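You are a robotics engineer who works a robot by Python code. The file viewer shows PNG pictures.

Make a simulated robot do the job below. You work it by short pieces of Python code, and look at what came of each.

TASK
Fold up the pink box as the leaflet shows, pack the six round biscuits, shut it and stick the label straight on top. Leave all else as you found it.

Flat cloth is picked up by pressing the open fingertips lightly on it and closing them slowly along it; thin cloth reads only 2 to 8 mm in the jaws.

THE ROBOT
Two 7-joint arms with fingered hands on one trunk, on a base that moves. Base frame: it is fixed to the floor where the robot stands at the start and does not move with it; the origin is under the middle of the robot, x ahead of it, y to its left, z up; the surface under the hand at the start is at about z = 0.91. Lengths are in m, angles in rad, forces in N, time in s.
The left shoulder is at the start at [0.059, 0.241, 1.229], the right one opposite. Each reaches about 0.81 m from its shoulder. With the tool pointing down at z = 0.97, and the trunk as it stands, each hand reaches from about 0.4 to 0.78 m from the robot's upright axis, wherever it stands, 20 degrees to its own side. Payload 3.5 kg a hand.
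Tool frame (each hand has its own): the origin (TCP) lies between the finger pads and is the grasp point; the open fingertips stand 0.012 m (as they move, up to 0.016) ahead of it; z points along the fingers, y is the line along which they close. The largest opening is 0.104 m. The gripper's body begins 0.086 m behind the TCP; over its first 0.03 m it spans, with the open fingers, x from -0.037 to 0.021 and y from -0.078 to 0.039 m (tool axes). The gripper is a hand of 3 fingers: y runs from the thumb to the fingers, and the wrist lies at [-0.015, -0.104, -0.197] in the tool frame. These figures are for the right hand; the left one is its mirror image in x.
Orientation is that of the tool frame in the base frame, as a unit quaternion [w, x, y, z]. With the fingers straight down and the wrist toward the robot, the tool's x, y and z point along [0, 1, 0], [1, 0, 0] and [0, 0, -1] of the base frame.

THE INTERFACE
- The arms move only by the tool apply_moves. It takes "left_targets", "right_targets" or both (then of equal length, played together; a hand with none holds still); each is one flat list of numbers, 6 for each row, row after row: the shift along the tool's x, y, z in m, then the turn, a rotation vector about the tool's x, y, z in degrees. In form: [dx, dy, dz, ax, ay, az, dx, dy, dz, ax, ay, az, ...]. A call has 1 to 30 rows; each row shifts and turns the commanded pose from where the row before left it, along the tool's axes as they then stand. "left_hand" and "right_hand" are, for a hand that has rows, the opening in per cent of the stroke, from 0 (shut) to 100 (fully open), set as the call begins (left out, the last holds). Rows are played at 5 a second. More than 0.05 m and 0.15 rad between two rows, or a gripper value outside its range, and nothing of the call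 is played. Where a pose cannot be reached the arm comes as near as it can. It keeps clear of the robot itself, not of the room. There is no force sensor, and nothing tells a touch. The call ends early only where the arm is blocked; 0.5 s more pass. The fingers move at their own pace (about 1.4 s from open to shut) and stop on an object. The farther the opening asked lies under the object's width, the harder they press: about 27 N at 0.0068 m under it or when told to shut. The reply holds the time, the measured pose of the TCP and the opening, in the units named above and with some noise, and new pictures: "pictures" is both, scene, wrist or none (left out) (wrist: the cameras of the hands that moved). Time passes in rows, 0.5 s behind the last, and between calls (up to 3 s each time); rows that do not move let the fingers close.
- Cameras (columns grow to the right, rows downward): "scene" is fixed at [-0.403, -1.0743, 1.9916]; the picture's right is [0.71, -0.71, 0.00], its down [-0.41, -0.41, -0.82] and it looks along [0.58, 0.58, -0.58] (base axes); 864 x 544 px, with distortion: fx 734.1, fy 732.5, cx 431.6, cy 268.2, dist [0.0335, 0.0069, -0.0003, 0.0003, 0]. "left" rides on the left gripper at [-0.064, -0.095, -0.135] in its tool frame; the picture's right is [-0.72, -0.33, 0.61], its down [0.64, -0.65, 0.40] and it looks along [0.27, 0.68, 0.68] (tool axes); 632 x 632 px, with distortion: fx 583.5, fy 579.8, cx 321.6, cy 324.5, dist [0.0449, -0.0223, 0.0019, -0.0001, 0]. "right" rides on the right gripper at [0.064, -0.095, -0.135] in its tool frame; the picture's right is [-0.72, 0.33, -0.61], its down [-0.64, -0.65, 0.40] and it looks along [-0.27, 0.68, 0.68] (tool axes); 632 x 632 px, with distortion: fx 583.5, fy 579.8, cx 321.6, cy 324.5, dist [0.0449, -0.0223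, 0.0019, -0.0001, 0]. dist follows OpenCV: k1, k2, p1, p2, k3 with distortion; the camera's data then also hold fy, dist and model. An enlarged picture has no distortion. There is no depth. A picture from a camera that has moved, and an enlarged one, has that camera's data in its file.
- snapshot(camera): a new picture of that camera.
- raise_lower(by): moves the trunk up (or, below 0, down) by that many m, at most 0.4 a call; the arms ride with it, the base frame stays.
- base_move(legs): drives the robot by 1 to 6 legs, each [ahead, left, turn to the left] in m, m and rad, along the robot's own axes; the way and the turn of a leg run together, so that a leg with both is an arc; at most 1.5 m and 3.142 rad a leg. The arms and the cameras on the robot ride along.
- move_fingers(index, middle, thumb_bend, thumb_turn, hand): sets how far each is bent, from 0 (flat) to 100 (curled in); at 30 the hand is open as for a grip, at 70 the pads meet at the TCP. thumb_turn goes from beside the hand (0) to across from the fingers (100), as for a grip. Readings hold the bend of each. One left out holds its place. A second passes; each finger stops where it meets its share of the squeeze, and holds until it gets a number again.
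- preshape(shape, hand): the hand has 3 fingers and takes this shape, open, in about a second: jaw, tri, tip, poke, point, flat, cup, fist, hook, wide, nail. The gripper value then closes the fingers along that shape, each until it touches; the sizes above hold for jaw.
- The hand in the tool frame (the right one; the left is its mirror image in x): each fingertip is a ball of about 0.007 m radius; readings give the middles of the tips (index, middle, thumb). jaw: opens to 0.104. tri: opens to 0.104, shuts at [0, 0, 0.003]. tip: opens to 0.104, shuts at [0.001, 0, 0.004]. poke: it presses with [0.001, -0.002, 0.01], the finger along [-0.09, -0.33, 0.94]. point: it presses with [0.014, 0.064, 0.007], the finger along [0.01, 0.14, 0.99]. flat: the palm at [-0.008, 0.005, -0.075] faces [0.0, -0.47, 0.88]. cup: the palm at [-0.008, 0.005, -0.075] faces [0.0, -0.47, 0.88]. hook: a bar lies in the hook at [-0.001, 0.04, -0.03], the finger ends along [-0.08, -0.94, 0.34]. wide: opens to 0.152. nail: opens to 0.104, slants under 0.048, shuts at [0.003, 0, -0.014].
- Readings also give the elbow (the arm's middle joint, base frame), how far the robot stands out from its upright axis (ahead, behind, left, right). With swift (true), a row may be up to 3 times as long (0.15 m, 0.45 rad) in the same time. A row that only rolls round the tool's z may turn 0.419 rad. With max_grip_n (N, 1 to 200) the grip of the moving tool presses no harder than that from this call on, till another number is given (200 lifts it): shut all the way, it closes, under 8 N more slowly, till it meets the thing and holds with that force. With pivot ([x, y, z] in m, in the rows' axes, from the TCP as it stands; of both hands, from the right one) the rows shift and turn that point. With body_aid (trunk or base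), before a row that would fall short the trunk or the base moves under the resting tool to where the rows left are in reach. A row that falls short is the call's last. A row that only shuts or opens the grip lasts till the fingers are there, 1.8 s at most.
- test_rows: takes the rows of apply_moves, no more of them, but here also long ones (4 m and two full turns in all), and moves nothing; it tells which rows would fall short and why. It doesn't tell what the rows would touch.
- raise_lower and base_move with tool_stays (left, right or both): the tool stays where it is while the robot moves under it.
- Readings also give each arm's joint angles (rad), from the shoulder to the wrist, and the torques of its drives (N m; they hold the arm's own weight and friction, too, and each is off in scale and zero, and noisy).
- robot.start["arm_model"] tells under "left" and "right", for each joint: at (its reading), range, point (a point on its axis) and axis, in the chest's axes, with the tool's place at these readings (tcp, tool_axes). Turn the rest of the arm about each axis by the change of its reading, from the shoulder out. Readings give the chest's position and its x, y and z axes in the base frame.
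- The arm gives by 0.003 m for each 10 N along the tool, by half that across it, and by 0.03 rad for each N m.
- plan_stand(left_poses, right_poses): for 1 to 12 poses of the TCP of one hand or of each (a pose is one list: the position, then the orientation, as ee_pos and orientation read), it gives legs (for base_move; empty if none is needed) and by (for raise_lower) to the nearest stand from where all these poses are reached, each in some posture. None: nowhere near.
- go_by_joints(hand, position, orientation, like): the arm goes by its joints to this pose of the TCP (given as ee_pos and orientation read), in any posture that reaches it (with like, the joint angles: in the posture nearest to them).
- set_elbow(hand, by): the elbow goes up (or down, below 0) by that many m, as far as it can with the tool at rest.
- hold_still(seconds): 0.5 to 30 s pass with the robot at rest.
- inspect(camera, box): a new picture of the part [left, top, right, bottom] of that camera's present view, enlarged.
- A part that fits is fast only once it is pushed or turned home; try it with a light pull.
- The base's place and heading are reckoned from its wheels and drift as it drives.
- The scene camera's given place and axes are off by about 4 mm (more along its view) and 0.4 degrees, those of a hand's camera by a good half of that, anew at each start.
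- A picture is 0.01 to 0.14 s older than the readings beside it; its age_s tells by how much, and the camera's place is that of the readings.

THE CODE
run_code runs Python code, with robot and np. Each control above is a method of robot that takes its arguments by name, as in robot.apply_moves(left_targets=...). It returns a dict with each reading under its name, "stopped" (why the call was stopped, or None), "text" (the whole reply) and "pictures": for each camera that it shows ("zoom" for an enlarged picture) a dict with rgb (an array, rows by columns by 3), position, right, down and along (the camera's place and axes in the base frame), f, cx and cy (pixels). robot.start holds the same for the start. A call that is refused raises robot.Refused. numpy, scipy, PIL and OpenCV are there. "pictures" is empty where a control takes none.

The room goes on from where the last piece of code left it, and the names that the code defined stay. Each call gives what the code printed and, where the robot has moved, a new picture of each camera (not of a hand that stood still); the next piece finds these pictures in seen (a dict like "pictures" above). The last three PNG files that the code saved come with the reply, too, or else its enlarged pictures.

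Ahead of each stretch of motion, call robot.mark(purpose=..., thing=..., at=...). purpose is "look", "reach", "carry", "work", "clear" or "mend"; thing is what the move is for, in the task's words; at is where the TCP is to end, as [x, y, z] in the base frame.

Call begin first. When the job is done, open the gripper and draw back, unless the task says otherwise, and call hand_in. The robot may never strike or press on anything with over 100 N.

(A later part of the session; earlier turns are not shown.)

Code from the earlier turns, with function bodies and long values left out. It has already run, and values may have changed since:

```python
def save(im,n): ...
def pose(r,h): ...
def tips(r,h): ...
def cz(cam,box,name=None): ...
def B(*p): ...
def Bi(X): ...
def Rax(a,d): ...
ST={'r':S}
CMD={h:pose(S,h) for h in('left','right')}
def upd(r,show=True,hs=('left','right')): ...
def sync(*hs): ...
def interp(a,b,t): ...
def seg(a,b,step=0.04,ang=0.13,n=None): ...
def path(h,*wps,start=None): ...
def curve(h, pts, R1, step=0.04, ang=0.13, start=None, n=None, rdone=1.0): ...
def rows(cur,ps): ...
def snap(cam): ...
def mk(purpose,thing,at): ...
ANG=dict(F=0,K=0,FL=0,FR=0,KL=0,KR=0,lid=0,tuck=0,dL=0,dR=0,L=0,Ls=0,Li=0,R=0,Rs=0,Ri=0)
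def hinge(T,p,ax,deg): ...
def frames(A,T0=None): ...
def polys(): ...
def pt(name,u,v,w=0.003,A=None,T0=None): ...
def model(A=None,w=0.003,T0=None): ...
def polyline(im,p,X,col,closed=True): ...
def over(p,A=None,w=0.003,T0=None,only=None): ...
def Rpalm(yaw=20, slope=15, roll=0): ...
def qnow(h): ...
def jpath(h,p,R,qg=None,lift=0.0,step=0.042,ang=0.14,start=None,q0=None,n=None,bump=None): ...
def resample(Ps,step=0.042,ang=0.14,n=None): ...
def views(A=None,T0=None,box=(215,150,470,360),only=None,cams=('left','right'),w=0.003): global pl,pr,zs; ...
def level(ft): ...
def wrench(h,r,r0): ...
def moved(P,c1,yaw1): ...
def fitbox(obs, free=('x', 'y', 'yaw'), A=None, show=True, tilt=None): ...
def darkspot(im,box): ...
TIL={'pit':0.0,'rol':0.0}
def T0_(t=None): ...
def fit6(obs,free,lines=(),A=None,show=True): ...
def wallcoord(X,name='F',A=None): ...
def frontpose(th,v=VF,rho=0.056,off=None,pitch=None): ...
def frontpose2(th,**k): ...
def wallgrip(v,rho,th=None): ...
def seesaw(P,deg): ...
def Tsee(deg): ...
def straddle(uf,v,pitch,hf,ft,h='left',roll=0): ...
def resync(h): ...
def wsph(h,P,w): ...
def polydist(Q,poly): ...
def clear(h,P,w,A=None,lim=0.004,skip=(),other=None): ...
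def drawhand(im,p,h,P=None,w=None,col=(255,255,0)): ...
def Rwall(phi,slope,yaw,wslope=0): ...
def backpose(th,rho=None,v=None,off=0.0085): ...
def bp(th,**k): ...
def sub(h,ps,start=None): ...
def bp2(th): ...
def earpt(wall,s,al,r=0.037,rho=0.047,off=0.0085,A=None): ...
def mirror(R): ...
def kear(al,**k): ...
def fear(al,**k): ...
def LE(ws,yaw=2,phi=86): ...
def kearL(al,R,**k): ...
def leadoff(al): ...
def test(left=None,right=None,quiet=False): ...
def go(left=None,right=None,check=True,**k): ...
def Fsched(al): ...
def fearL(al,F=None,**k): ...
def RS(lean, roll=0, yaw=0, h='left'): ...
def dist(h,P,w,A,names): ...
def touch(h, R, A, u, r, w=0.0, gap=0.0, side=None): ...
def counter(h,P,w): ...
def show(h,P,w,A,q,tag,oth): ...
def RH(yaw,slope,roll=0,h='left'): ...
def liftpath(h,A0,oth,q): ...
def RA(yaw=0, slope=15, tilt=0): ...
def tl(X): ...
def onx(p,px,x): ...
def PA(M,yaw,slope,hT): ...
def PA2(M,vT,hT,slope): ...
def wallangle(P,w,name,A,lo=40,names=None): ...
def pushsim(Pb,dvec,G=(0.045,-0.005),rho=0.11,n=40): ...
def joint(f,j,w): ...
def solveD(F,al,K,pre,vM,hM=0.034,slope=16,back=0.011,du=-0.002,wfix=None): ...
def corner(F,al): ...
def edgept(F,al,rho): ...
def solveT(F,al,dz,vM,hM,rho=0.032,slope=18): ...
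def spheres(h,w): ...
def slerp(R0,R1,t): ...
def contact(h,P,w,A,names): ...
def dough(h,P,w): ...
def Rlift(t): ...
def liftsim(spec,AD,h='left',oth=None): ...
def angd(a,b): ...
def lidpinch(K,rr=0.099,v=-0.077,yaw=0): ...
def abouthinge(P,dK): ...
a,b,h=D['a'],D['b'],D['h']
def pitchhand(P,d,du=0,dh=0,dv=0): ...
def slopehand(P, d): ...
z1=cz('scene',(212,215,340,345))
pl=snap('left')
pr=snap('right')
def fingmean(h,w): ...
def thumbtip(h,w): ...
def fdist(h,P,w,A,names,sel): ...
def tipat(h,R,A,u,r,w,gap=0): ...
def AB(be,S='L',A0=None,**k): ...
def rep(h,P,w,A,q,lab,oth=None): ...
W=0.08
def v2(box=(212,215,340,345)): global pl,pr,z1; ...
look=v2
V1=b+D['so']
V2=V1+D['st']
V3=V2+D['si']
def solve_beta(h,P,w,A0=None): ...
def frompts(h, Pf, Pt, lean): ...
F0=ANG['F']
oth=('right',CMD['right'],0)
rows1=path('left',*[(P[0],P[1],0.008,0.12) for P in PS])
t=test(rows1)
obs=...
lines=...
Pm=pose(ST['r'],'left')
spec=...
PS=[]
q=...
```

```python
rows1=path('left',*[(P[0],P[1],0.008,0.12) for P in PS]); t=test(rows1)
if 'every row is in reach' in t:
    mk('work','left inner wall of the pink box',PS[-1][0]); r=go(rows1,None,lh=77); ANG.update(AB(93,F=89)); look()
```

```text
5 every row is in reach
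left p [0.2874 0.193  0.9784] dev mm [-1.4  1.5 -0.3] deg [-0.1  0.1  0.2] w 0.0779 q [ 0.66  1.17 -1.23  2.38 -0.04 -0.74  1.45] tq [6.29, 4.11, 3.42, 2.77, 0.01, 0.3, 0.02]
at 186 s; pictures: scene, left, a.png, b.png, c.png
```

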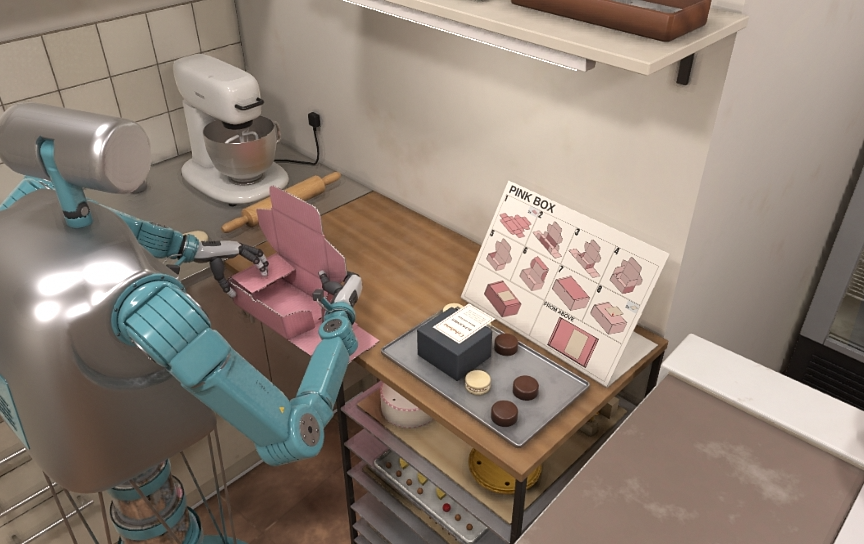

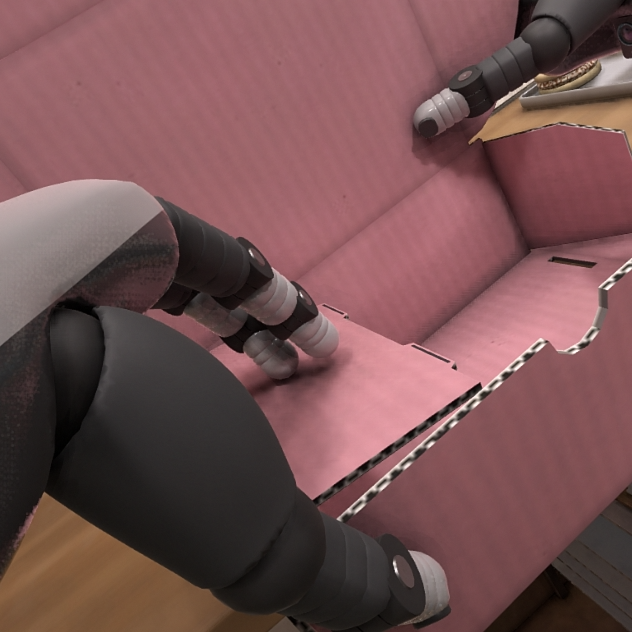

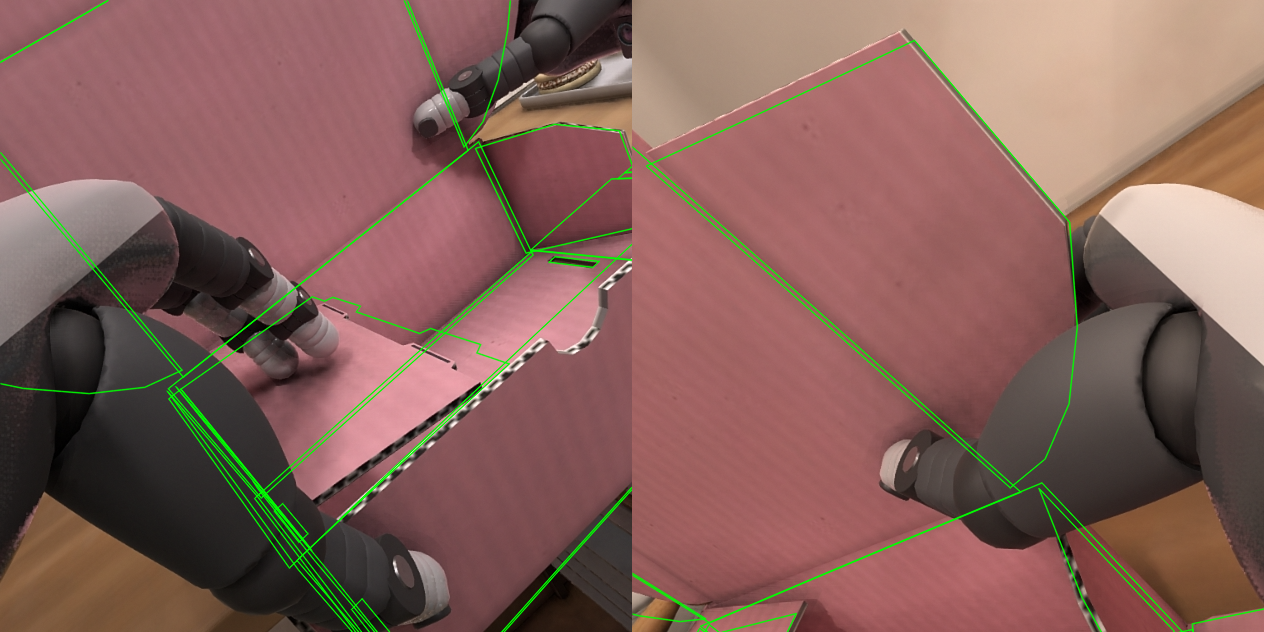

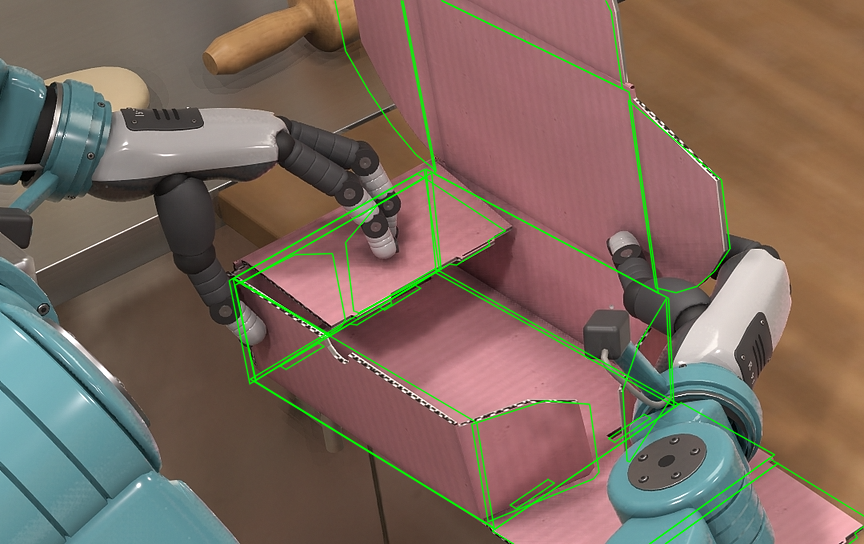

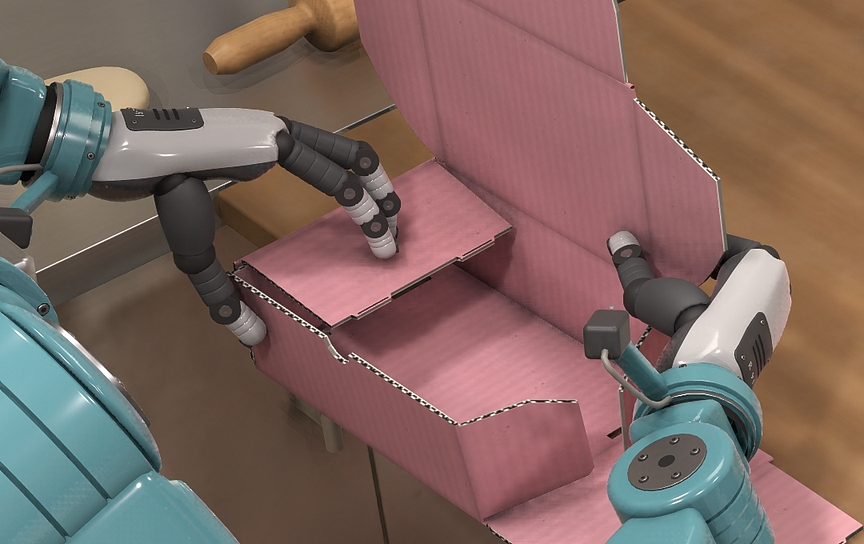

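```python
z2=cz('scene',(218,268,268,308)); save(z2['rgb'],'c.png')
obs=[(z1,'F',(-a-h,.1,.0015),(229,275)),(z1,'F',(-a-h,-.1,.0015),(458,424)),(z1,'base',(-a,-.1,.0015),(484,520)),
(z1,'Li',(.063,V3,0),(512,227)),(z1,'Li',(-.063,V3,0),(331,326)),(z1,'Ls',(.066,V1,0),(433,159)),(z1,'Ls',(-.066,V1,0),(243,262)),(z1,'dR',(.247,-.1555,.003),(718,180)),
(pl,'Li',(-.063,V3,0),(480,383)),(pr,'dR',(.247,-.1555,.003),(268,31)),(pr,'Li',(.063,V3,0),(172,600)),
(z1,'base',(.0225,-.0965,.003),(608,436)),(pl,'base',(.0225,-.0965,.003),(596,265)),(pl,'base',(.05,-.0965,.003),(550,259)),(pl,'base',(a-.0015,-.097,.003),(529,249)),
(z1,'FR',(-.123,-.164,0),(577,401)),(z1,'FR',(-.0755,-.164,0),(592,468))]
lines=[(pl,'F',(-a-h,.1,0),(-a-h,0,0),(345,521)),(pl,'F',(-a-h,.1,0),(-a-h,0,0),(545,343)),(pl,'Li',(-.066,V2,0),(-.063,V3,0),(312,500))]
ANG.update(fit6(obs,['x','y','yaw','F','K','L','Ls','Li','lid','FR','pit','rol'],lines))
Pm=pose(ST['r'],'left'); print(clear('left',Pm,.078,ANG,0.01)); print(Bi(tips(ST['r'],'left')))
save(over(z1,ANG,T0=T0_()),'b.png');save(over(pl,ANG,T0=T0_()),'a.png')
```

```text
c [0.3359 0.1287 0.9097] yaw 1.67 {'pit': -0.8, 'rol': -0.4} {'F': 84.7, 'K': 84.1, 'L': 90.1, 'Ls': 64.3, 'Li': 34.5, 'lid': 8.7, 'FR': 72.1} res mm [1.3 1.6 2.1 0.8 1.  1.8 1.  0.8 0.8 0.6 0.4 1.2 1.5 1.4 1.7 0.6 1.  0.4 0.2 0.2]
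F/ttip 6; Li/mtip 0
[[-0.0108  0.0472  0.0813]
 [-0.0001  0.0619  0.0805]
 [-0.085   0.0756  0.0491]]
at 186 s; pictures: c.png, b.png, a.png
```

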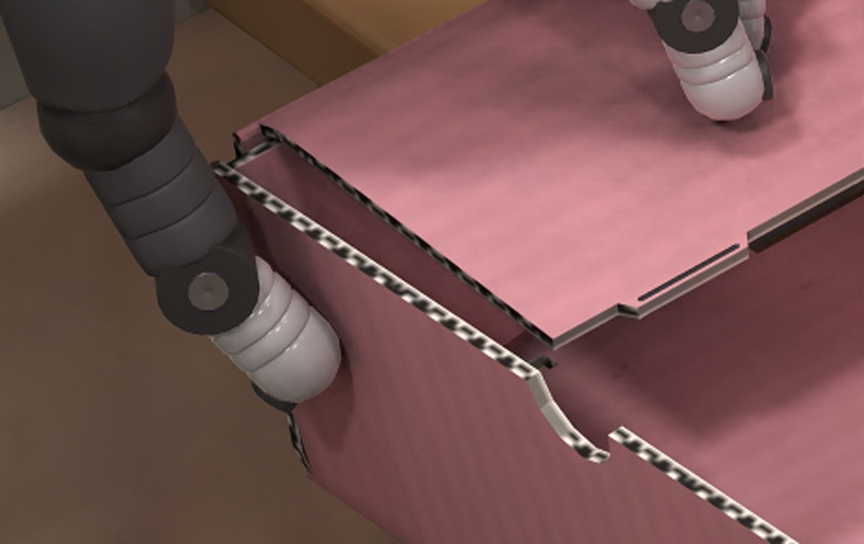

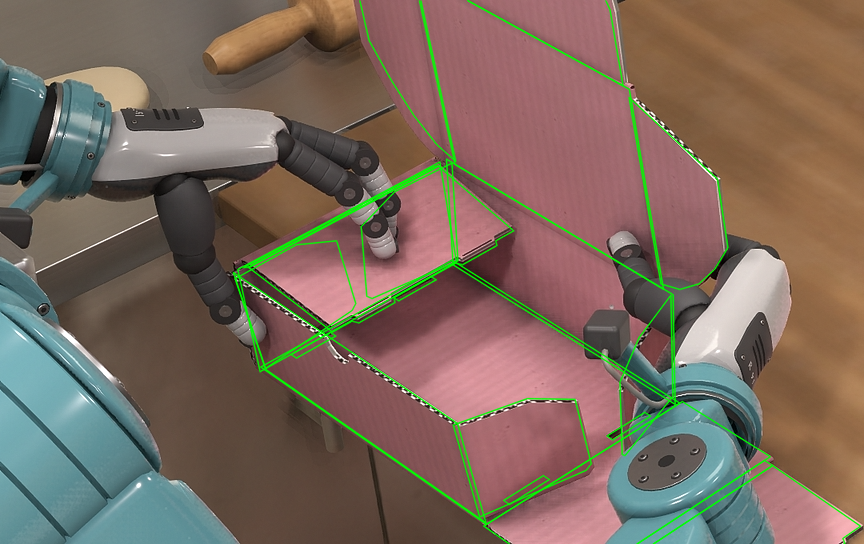

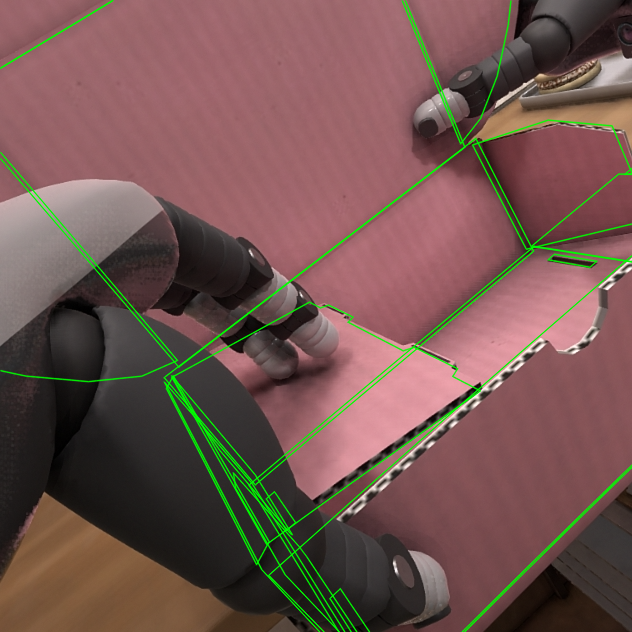

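```python
TIL.update(pit=0,rol=0)
ANG.update(fit6(obs,['x','y','yaw','F','K','L','Ls','Li','lid','FR'],lines))
print(clear('left',Pm,.078,ANG,0.01)); print(Bi(tips(ST['r'],'left')))
def AB2(be,S='L',A0=None,**k):
    A=dict(A0 or ANG); A[S]=90; A[S+'s']=min(90,max(be/2,min(be,64+(be-99)*0.32))); A[S+'i']=be-A[S+'s']; A['F'+S]=A['K'+S]=90; A.update(k); return A
q=ST['r']['left_joint angles']; PS=[]
for be,lean,roll,yaw,u,r,w in [(99,-14,13,-63,-.005,.042,W),(100,-11,6,-53,-.005,.042,W),(101,-8,4,-40,-.005,.042,W),(102,-4,6,-26,-.005,.042,W),(104,0,10,-12,-.005,.042,W)]:
    A=AB2(be); P,d,g=tipat('left',RS(lean,roll,yaw),A,u,r,w); q=rep('left',P,w,A,q,(be,round(float(d),3),g[2]),oth); PS.append(P)
rows1=path('left',*[(P[0],P[1],0.01,0.11) for P in PS]); t=test(rows1)
print([clear('left',P,W,AB2(100),0.008,skip=('Li',)) for P in rows1])
```

```text
c [0.3353 0.1288 0.9097] yaw 2.04 {'pit': 0.0, 'rol': 0.0} {'F': 83.6, 'K': 90.8, 'L': 89.1, 'Ls': 86.0, 'Li': 12.3, 'lid': -0.8, 'FR': 72.1} res mm [1.2 1.3 2.1 0.8 0.8 2.1 1.8 1.  1.5 2.1 0.9 1.7 1.3 0.5 3.3 0.6 1.3 0.6 0.4 0. ]
F/ttip 4; FL/tIP 8; Li/mtip 2
[[-0.0099  0.0472  0.0813]
 [ 0.0009  0.0618  0.0805]
 [-0.0839  0.0761  0.0491]]
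(99, 0.012, 'mtip') tcp [-0.047  0.073  0.075] th [-0.088  0.093  0.062] fi [-0.005  0.053  0.082] | F/ttip 3; FL/ttip 4; Li/mtip 0 | q [ 0.84  1.2  -1.24  2.32  0.53 -0.67  1.02] m 0.19 e 0.000 elb [0.04 0.55 1.19]
(100, 0.011, 'mtip') tcp [-0.044  0.08   0.08 ] th [-0.081  0.108  0.072] fi [-0.005  0.053  0.081] | F/ttip 1; FL/ttip 2; L/ttip 4; Li/mtip 0 | q [ 0.98  1.16 -1.24  2.23  0.97 -0.75  0.59] m 0.28 e 0.000 elb [0.05 0.55 1.2 ]
(101, 0.011, 'mtip') tcp [-0.037  0.088  0.08 ] th [-0.067  0.124  0.074] fi [-0.005  0.053  0.079] | Li/mtip 0 | q [ 1.01  1.13 -1.21  2.12  1.28 -0.79  0.14] m 0.39 e 0.000 elb [0.07 0.54 1.2 ]
(102, 0.01, 'mtip') tcp [-0.028  0.095  0.076] th [-0.048  0.137  0.069] fi [-0.005  0.053  0.078] | Li/mtip 0 | q [ 0.96  1.09 -1.13  2.01  1.52 -0.83 -0.33] m 0.50 e 0.000 elb [0.07 0.54 1.19]
(104, 0.009, 'mtip') tcp [-0.017  0.099  0.071] th [-0.027  0.144  0.06 ] fi [-0.005  0.054  0.075] | Li/mtip 0 | q [ 0.85  1.03 -0.98  1.87  1.73 -0.92 -0.79] m 0.64 e 0.000 elb [0.07 0.53 1.17]
13 every row is in reach
['F/ttip 4; FL/tIP 6', 'F/ttip 3; FL/ttip 4', 'F/ttip 0; FL/ttip 1; L/ttip 6', 'F/ttip 1; FL/ttip 2; L/ttip 4', 'F/ttip 5; FL/ttip 7; L/ttip 5; Ls/ttip 7', '', '', '', '', '', '', '', '']
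at 186 s; pictures: scene
```

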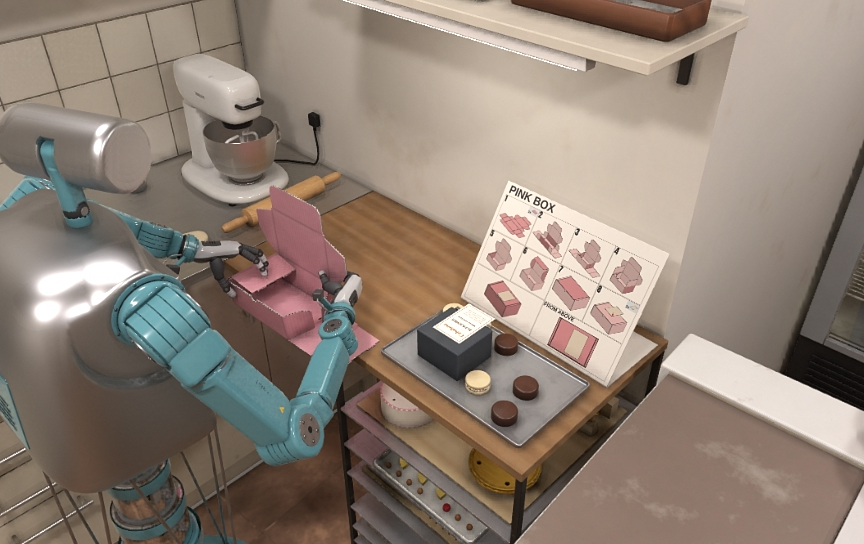

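```python
q=ST['r']['left_joint angles']; PS=[]
for be,lean,roll,yaw,u,r,w in [(99,-14,10,-65,-.006,.043,W),(100,-11,-1,-56,-.008,.043,W),(101,-8,-1,-42,-.008,.043,W),(102,-4,4,-27,-.008,.043,W),(105,0,9,-12,-.008,.043,W)]:
    A=AB2(be); P,d,g=tipat('left',RS(lean,roll,yaw),A,u,r,w); q=rep('left',P,w,A,q,(be,round(float(d),3),g[2]),oth); PS.append(P)
rows1=path('left',*[(P[0],P[1],0.012,0.13) for P in PS]); t=test(rows1)
cl=[clear('left',P,W,AB2(100),0.005,skip=('Li',)) for P in rows1]; print(cl)
if 'every row is in reach' in t:
    mk('work','left inner wall of the pink box',PS[-1][0]); r=go(rows1,None,lh=77); ANG.update(AB2(105)); look()
```

```text
(99, 0.012, 'mtip') tcp [-0.049  0.071  0.077] th [-0.091  0.09   0.067] fi [-0.006  0.052  0.082] | Li/mtip 0 | q [ 0.87  1.17 -1.24  2.34  0.58 -0.77  1.04] m 0.17 e 0.000 elb [0.04 0.55 1.19]
(100, 0.011, 'mtip') tcp [-0.048  0.077  0.085] th [-0.088  0.103  0.084] fi [-0.008  0.052  0.081] | Li/mtip 0 | q [ 1.04  1.09 -1.23  2.23  1.03 -0.95  0.67] m 0.28 e 0.000 elb [0.07 0.54 1.2 ]
(101, 0.011, 'mtip') tcp [-0.041  0.086  0.084] th [-0.073  0.121  0.082] fi [-0.008  0.052  0.079] | Li/mtip 0 | q [ 1.04  1.08 -1.2   2.13  1.25 -0.93  0.25] m 0.38 e 0.000 elb [0.08 0.53 1.2 ]
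(102, 0.01, 'mtip') tcp [-0.031  0.093  0.078] th [-0.053  0.135  0.072] fi [-0.008  0.052  0.078] | Li/mtip 0 | q [ 0.98  1.09 -1.13  2.03  1.46 -0.87 -0.25] m 0.48 e 0.000 elb [0.07 0.54 1.19]
(105, 0.009, 'mtip') tcp [-0.02   0.098  0.07 ] th [-0.03   0.144  0.06 ] fi [-0.008  0.053  0.074] | Li/mtip 0 | q [ 0.87  1.03 -1.    1.89  1.7  -0.93 -0.76] m 0.63 e 0.000 elb [0.07 0.53 1.17]
12 every row is in reach
['', '', 'F/ttip 5', '', '', '', '', '', '', '', '', '']
left p [0.3109 0.2258 0.9792] dev mm [-0.8 -0.1 -0.9] deg [-0.1 -0.3  0. ] w 0.0813 q [ 1.17  1.1  -1.38  1.9   1.84 -0.76 -0.81] tq [9.33, 2.77, 5.14, 2.19, 0.19, 0.39, 0.13]
at 189 s; pictures: scene, left, a.png, b.png, c.png
```

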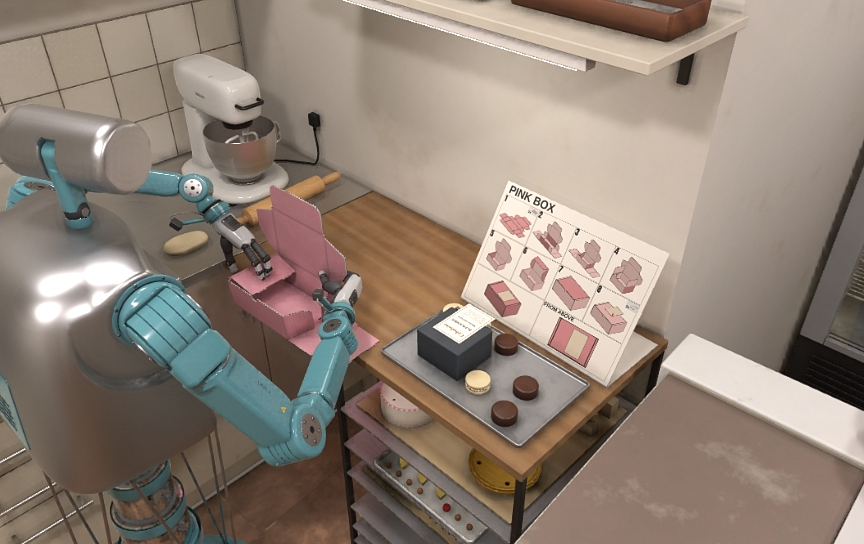

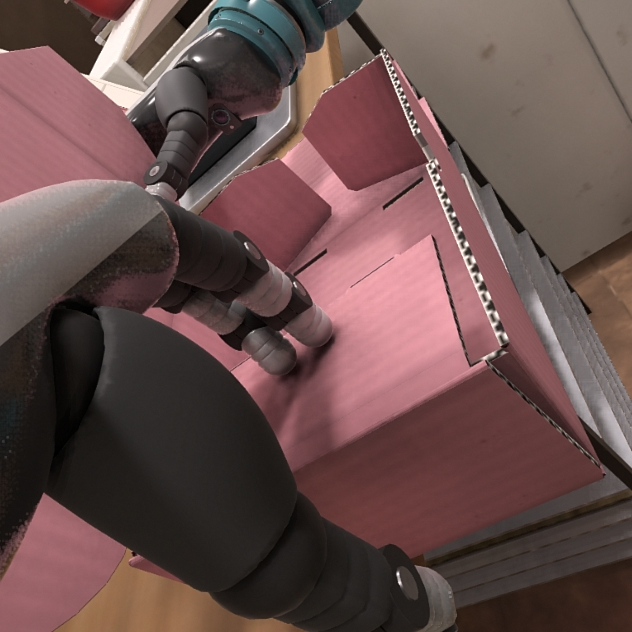

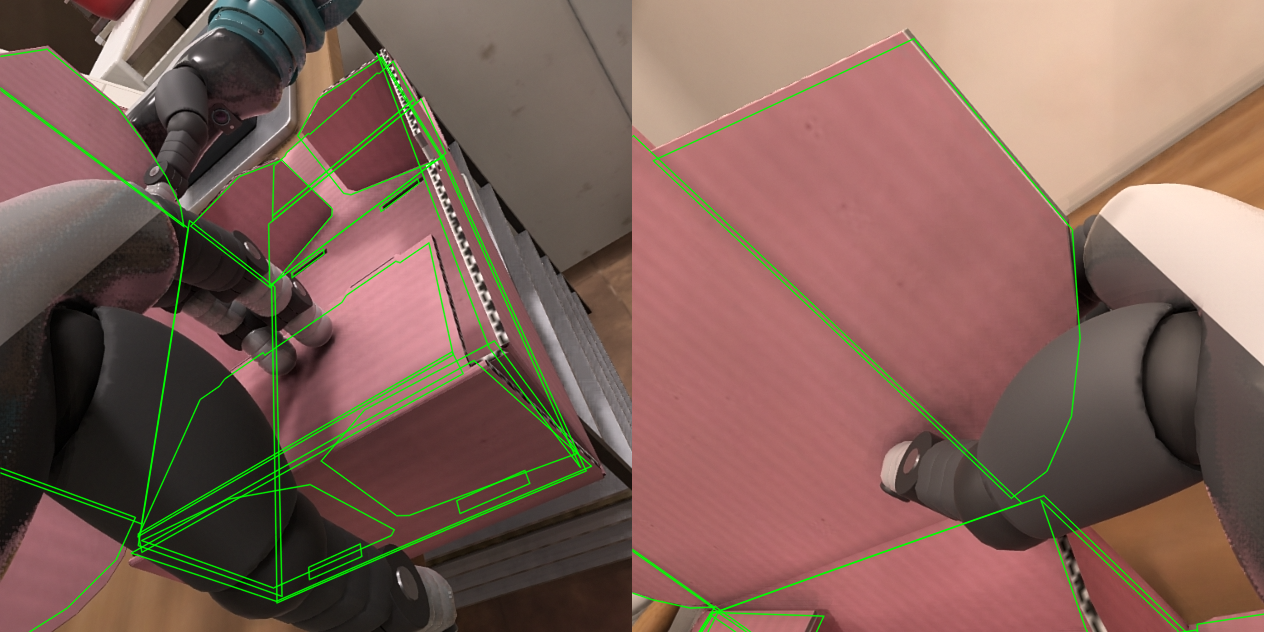

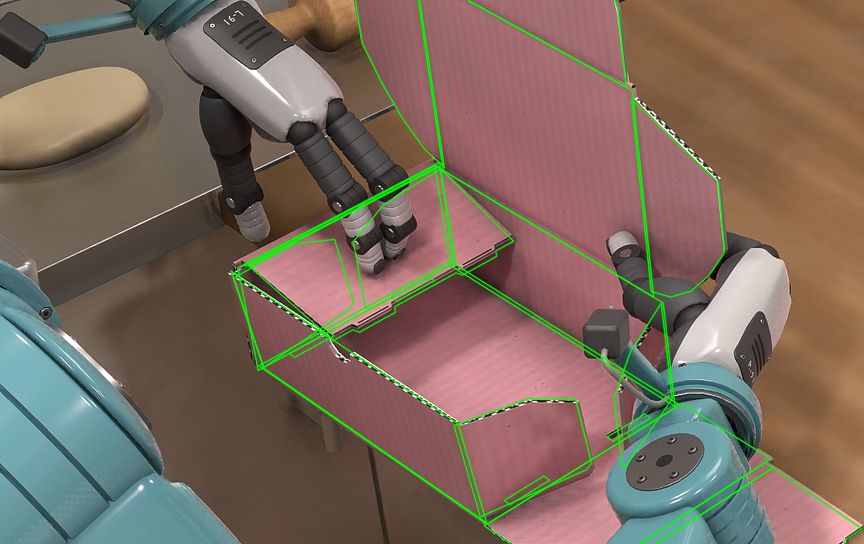

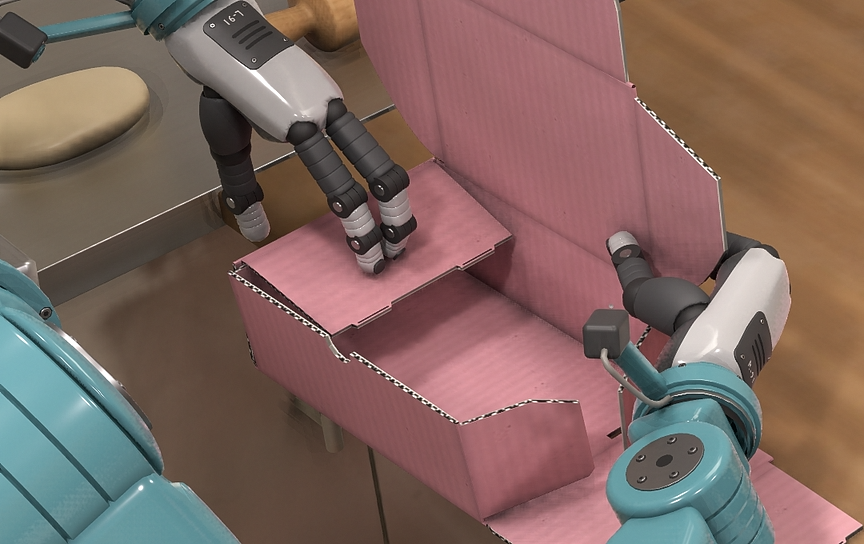

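```python
obs=[(z1,'F',(-a-h,.1,.0015),(229,275)),(z1,'F',(-a-h,-.1,.0015),(459,424)),(z1,'base',(-a,-.1,.0015),(485,520)),
(z1,'Li',(.063,V3,0),(512,236)),(z1,'Li',(-.063,V3,0),(333,335)),(z1,'Ls',(.066,V1,0),(432,159)),(z1,'Ls',(-.066,V1,0),(243,262)),(z1,'dR',(.247,-.1555,.003),(718,180)),
(pl,'Li',(-.063,V3,0),(432,236)),(pl,'L',(-.0703,V1,0),(487,365)),(pl,'L',(-.0703,b,0),(600,475)),(pl,'L',(.0703,V1,0),(131,560)),(pl,'F',(-a-h,.1,.0015),(505,345)),(pl,'F',(-a-h,-.1,.0015),(385,52)),(pr,'dR',(.247,-.1555,.003),(272,30)),
(z1,'base',(.0225,-.0965,.003),(608,436)),(pl,'base',(.0225,-.0965,.003),(326,251)),(pl,'base',(-.0225,-.0965,.003),(385,207)),(pl,'base',(-.05,-.0965,.003),(421,181)),
(z1,'FR',(-.123,-.164,0),(578,401)),(z1,'FR',(-.0755,-.164,0),(593,468))]
ANG.update(fit6(obs,['x','y','yaw','F','K','L','Ls','Li','lid','FR']))
Pm=pose(ST['r'],'left'); print(clear('left',Pm,.081,ANG,0.01)); print(Bi(tips(ST['r'],'left')))
q=ST['r']['left_joint angles']
for be,lean,roll,yaw,u,r,w in [(115,0,10,-4,-.006,.044,.05),(130,0,6,0,-.005,.045,.044),(145,0,2,0,-.005,.046,.036),(160,0,0,0,-.005,.047,.026),(170,0,0,0,-.005,.048,.018),(180,0,0,0,-.005,.048,.0095)]:
    A=AB2(be); P,d,g=tipat('left',RS(lean,roll,yaw),A,u,r,w); q=rep('left',P,w,A,q,(be,round(float(d),3),g[2]),oth)
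```

```text
c [0.3345 0.1294 0.9097] yaw 2.17 {'pit': 0.0, 'rol': 0.0} {'F': 83.6, 'K': 90.4, 'L': 90.9, 'Ls': 52.1, 'Li': 53.1, 'lid': -0.8, 'FR': 71.2} res mm [1.4 2.4 2.4 0.8 1.3 2.6 1.5 0.4 2.2 1.8 0.4 0.2 1.6 2.5 2.1 1.4 1.3 2.7 1.3 1.3 0.6]
Li/mtip -1
[[-0.0168  0.0504  0.073 ]
 [ 0.0002  0.0522  0.0739]
 [-0.029   0.1427  0.0593]]
(115, 0.009, 'itip') tcp [-0.011  0.085  0.064] th [-0.013  0.117  0.055] fi [-0.006  0.053  0.066] | L/ttip 6; Li/itip 0 | q [ 0.97  0.97 -1.1   1.77  1.84 -0.98 -0.96] m 0.74 e 0.000 elb [0.09 0.51 1.17]
(130, 0.009, 'itip') tcp [-0.008  0.085  0.054] th [-0.008  0.115  0.048] fi [-0.005  0.056  0.054] | L/ttip 4; Li/itip 0 | q [ 0.94  0.89 -1.03  1.72  1.74 -1.11 -0.97] m 0.80 e 0.000 elb [0.1  0.5  1.15]
(145, 0.009, 'itip') tcp [-0.008  0.088  0.045] th [-0.008  0.114  0.041] fi [-0.005  0.063  0.043] | L/ttip 3; Li/itip 0 | q [ 0.94  0.86 -1.03  1.72  1.66 -1.15 -0.91] m 0.79 e 0.000 elb [0.11 0.49 1.15]
(160, 0.009, 'itip') tcp [-0.007  0.092  0.037] th [-0.007  0.113  0.034] fi [-0.005  0.072  0.034] | FL/ttip 6; L/ttip 2; Li/itip 0 | q [ 0.94  0.86 -1.04  1.72  1.62 -1.16 -0.9 ] m 0.80 e 0.000 elb [0.11 0.49 1.15]
(170, 0.009, 'itip') tcp [-0.007  0.095  0.032] th [-0.007  0.112  0.029] fi [-0.005  0.079  0.029] | FL/ttip 5; L/ttip 1; Li/itip 0 | q [ 0.92  0.86 -1.03  1.71  1.62 -1.16 -0.92] m 0.81 e 0.000 elb [0.11 0.49 1.15]
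(180, 0.009, 'mtip') tcp [-0.008  0.099  0.03 ] th [-0.008  0.112  0.027] fi [-0.005  0.087  0.026] | KL/mtip 3; FL/itip 3; L/ttip 1; Li/mtip 0 | q [ 0.91  0.86 -1.02  1.7   1.62 -1.16 -0.93] m 0.81 e 0.000 elb [0.11 0.49 1.15]
at 189 s; pictures: none, as the robot has not moved
```

```python
K1=(B(-.010,.093,.058),RS(0,7,-3)); K2=(B(-.007,.092,.044),RS(0,3,0)); K3=(B(-.006,.094,.034),RS(0,0,0))
rows1=path('left',(K1[0],K1[1],.005),(K2[0],K2[1],.005),(K3[0],K3[1],.005)); t=test(rows1)
print([solve_beta('left',P,.08) for P in (K1,K2,K3)])
mk('work','left inner wall of the pink box',K3[0]); r=go(rows1+[K3]*2,None,lh=24,max_grip_n=10); ANG.update(AB2(162)); look()
```

```text
10 every row is in reach
[(116, array([-0.005,  0.051]), 'mtip'), (130, array([-0.004,  0.059]), 'itip'), (140, array([-0.003,  0.065]), 'itip')]
left p [0.3228 0.2246 0.9433] dev mm [-2.2  1.5 -0.4] deg [0.2 0.2 0. ] w 0.0294 q [ 1.2   0.92 -1.42  1.7   1.79 -0.97 -0.94] tq [11.38, 1.52, 5.6, 2.3, 0.46, 0.49, 0.12]
at 192 s; pictures: scene, left, a.png, b.png, c.png
```

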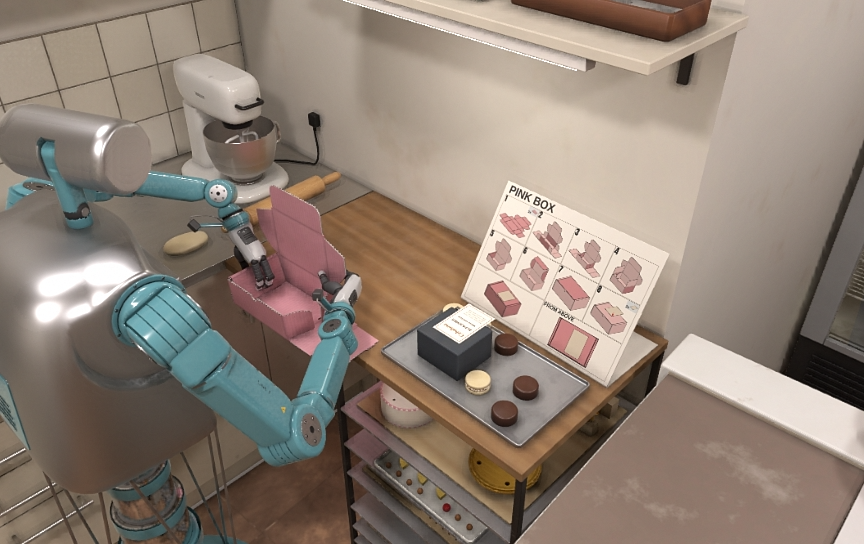

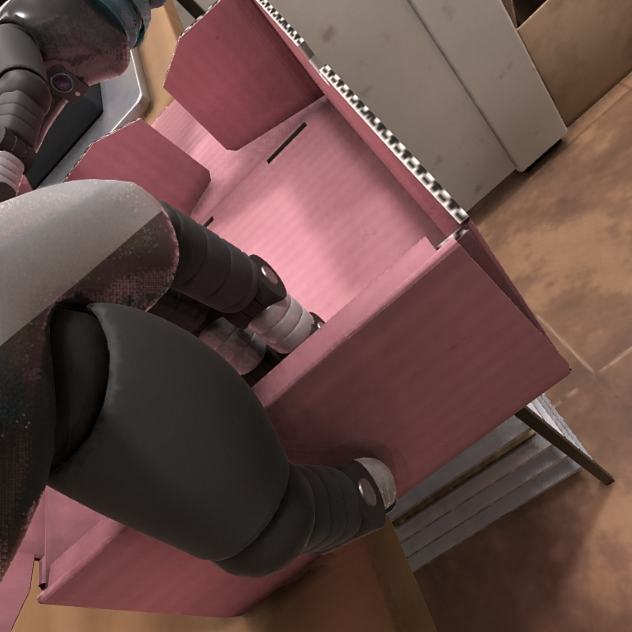

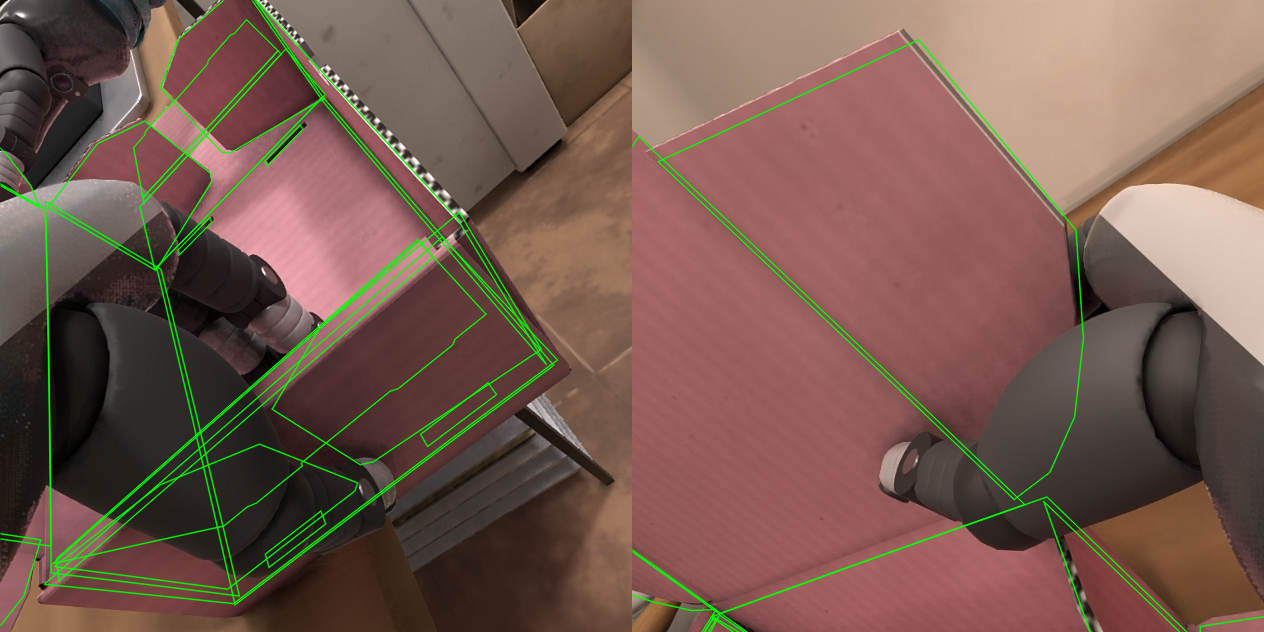

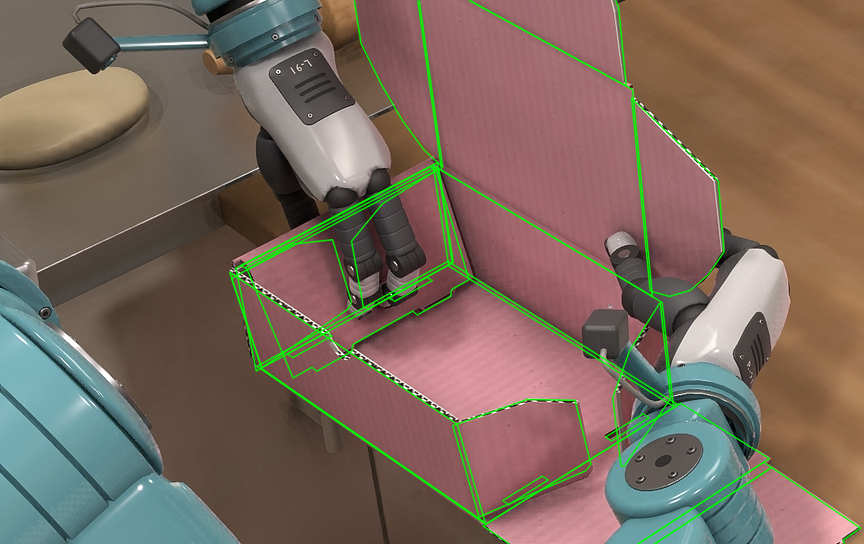

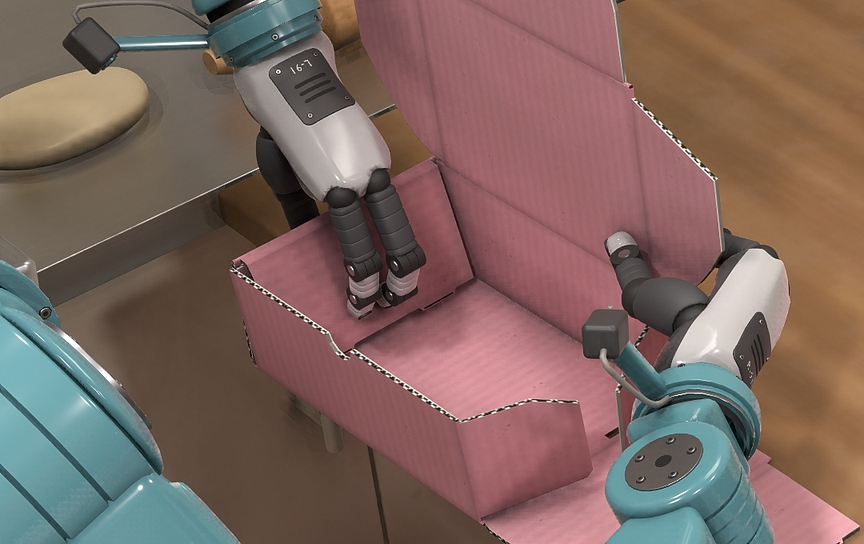

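```python
print(Bi(tips(ST['r'],'left')))
K4=(B(-.005,.099,.031),RS(0,0,0))
mk('work','tabs of the left inner wall',K4[0]); r=go(seg(CMD['left'],K4,n=4)+[K4]*4,None,lh=0,max_grip_n=14); ANG.update(AB2(180)); look(); print(Bi(tips(ST['r'],'left')))
z2=cz('scene',(255,268,295,300)); save(z2['rgb'],'b.png')
```

```text
[[-0.0144  0.0738  0.0299]
 [ 0.0024  0.0703  0.0302]
 [-0.0084  0.1114  0.0315]]
left p [0.323  0.2278 0.9412] dev mm [-2.8 -0.4  0.5] deg [-0.2  0.2  0. ] w 0.0258 q [ 1.2   0.92 -1.42  1.7   1.81 -0.97 -0.96] tq [10.21, 3.15, 4.21, 1.03, -0.35, 0.07, -0.08]
[[-0.0138  0.0782  0.0272]
 [ 0.0029  0.0778  0.0283]
 [-0.0093  0.1122  0.0296]]
at 193 s; pictures: scene, a.png, c.png, b.png
```

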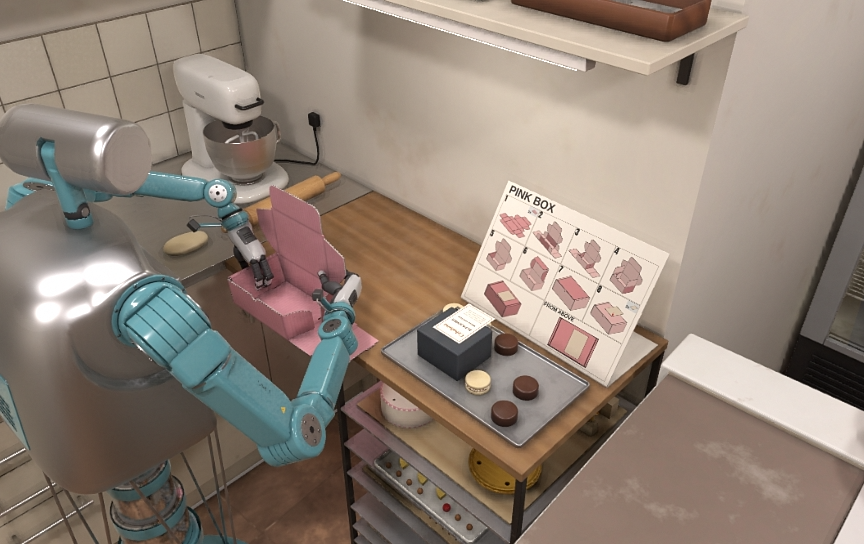

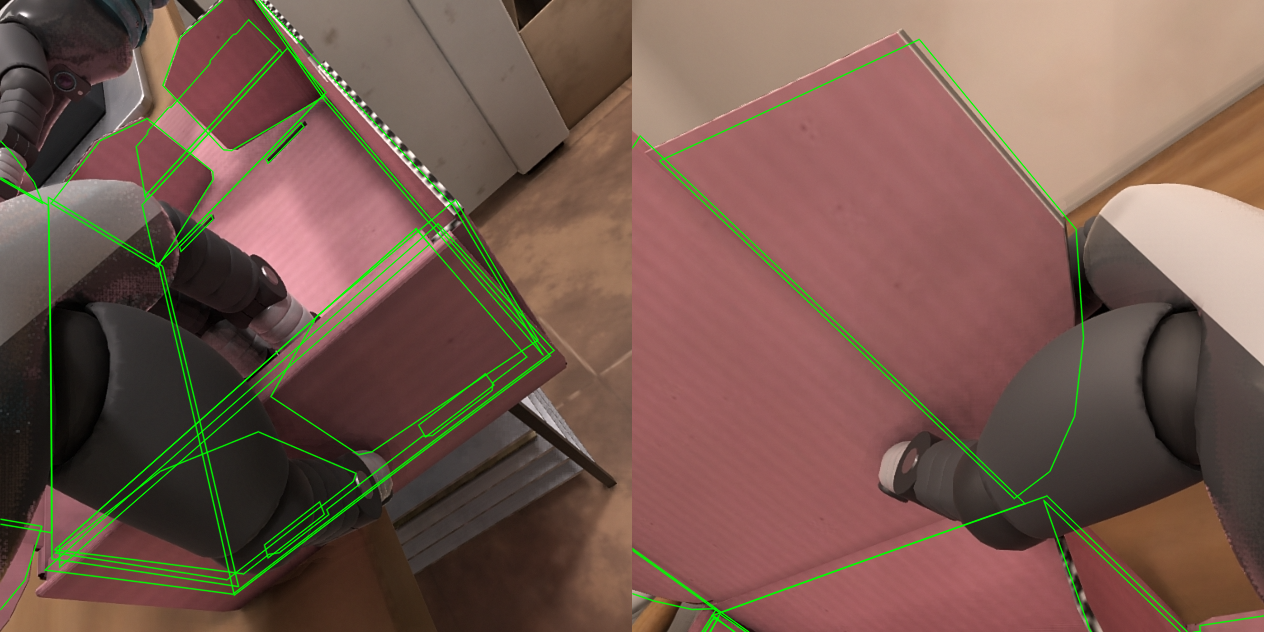

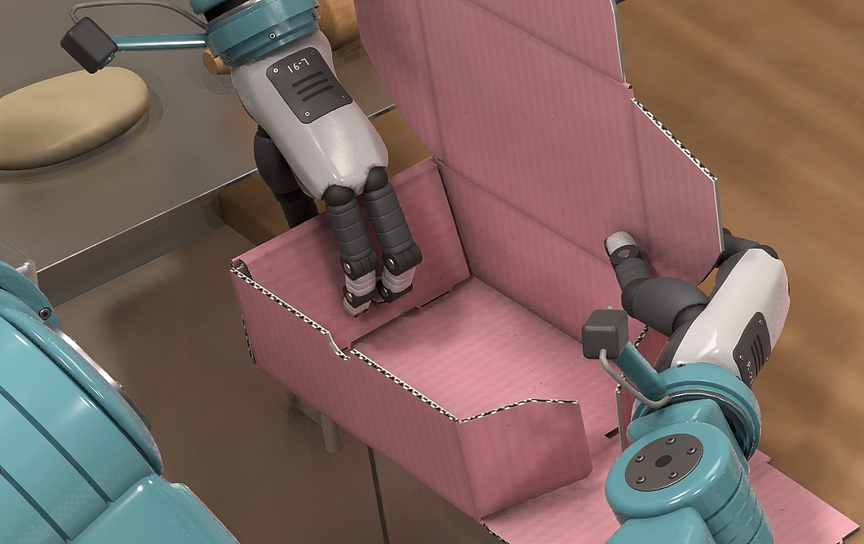

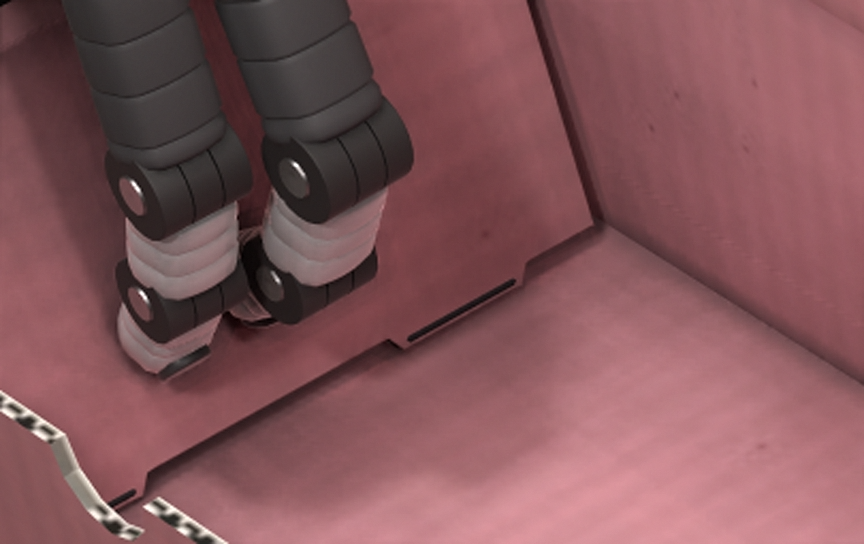

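```python
K5=(B(-.005,.099,.0325),RS(0,6,0))
mk('work','tabs of the left inner wall',K5[0]); r=go(seg(CMD['left'],K5,n=3)+[K5]*5,None,lh=0,max_grip_n=27); look(); print(Bi(tips(ST['r'],'left')))
z2=cz('scene',(255,268,295,300)); save(z2['rgb'],'b.png')
```

```text
left p [0.3227 0.2308 0.9409] dev mm [-3.1  2.6 -1.3] deg [ 0.4  0.5 -0. ] w 0.0149 q [ 1.15  0.95 -1.39  1.66  1.94 -0.93 -1.11] tq [12.18, -0.23, 6.62, 2.48, 0.77, 1.29, 0.08]
[[-0.0128  0.0889  0.0308]
 [ 0.0028  0.0888  0.0317]
 [-0.0091  0.1076  0.0304]]
at 196 s; pictures: scene, left, a.png, c.png, b.png
```

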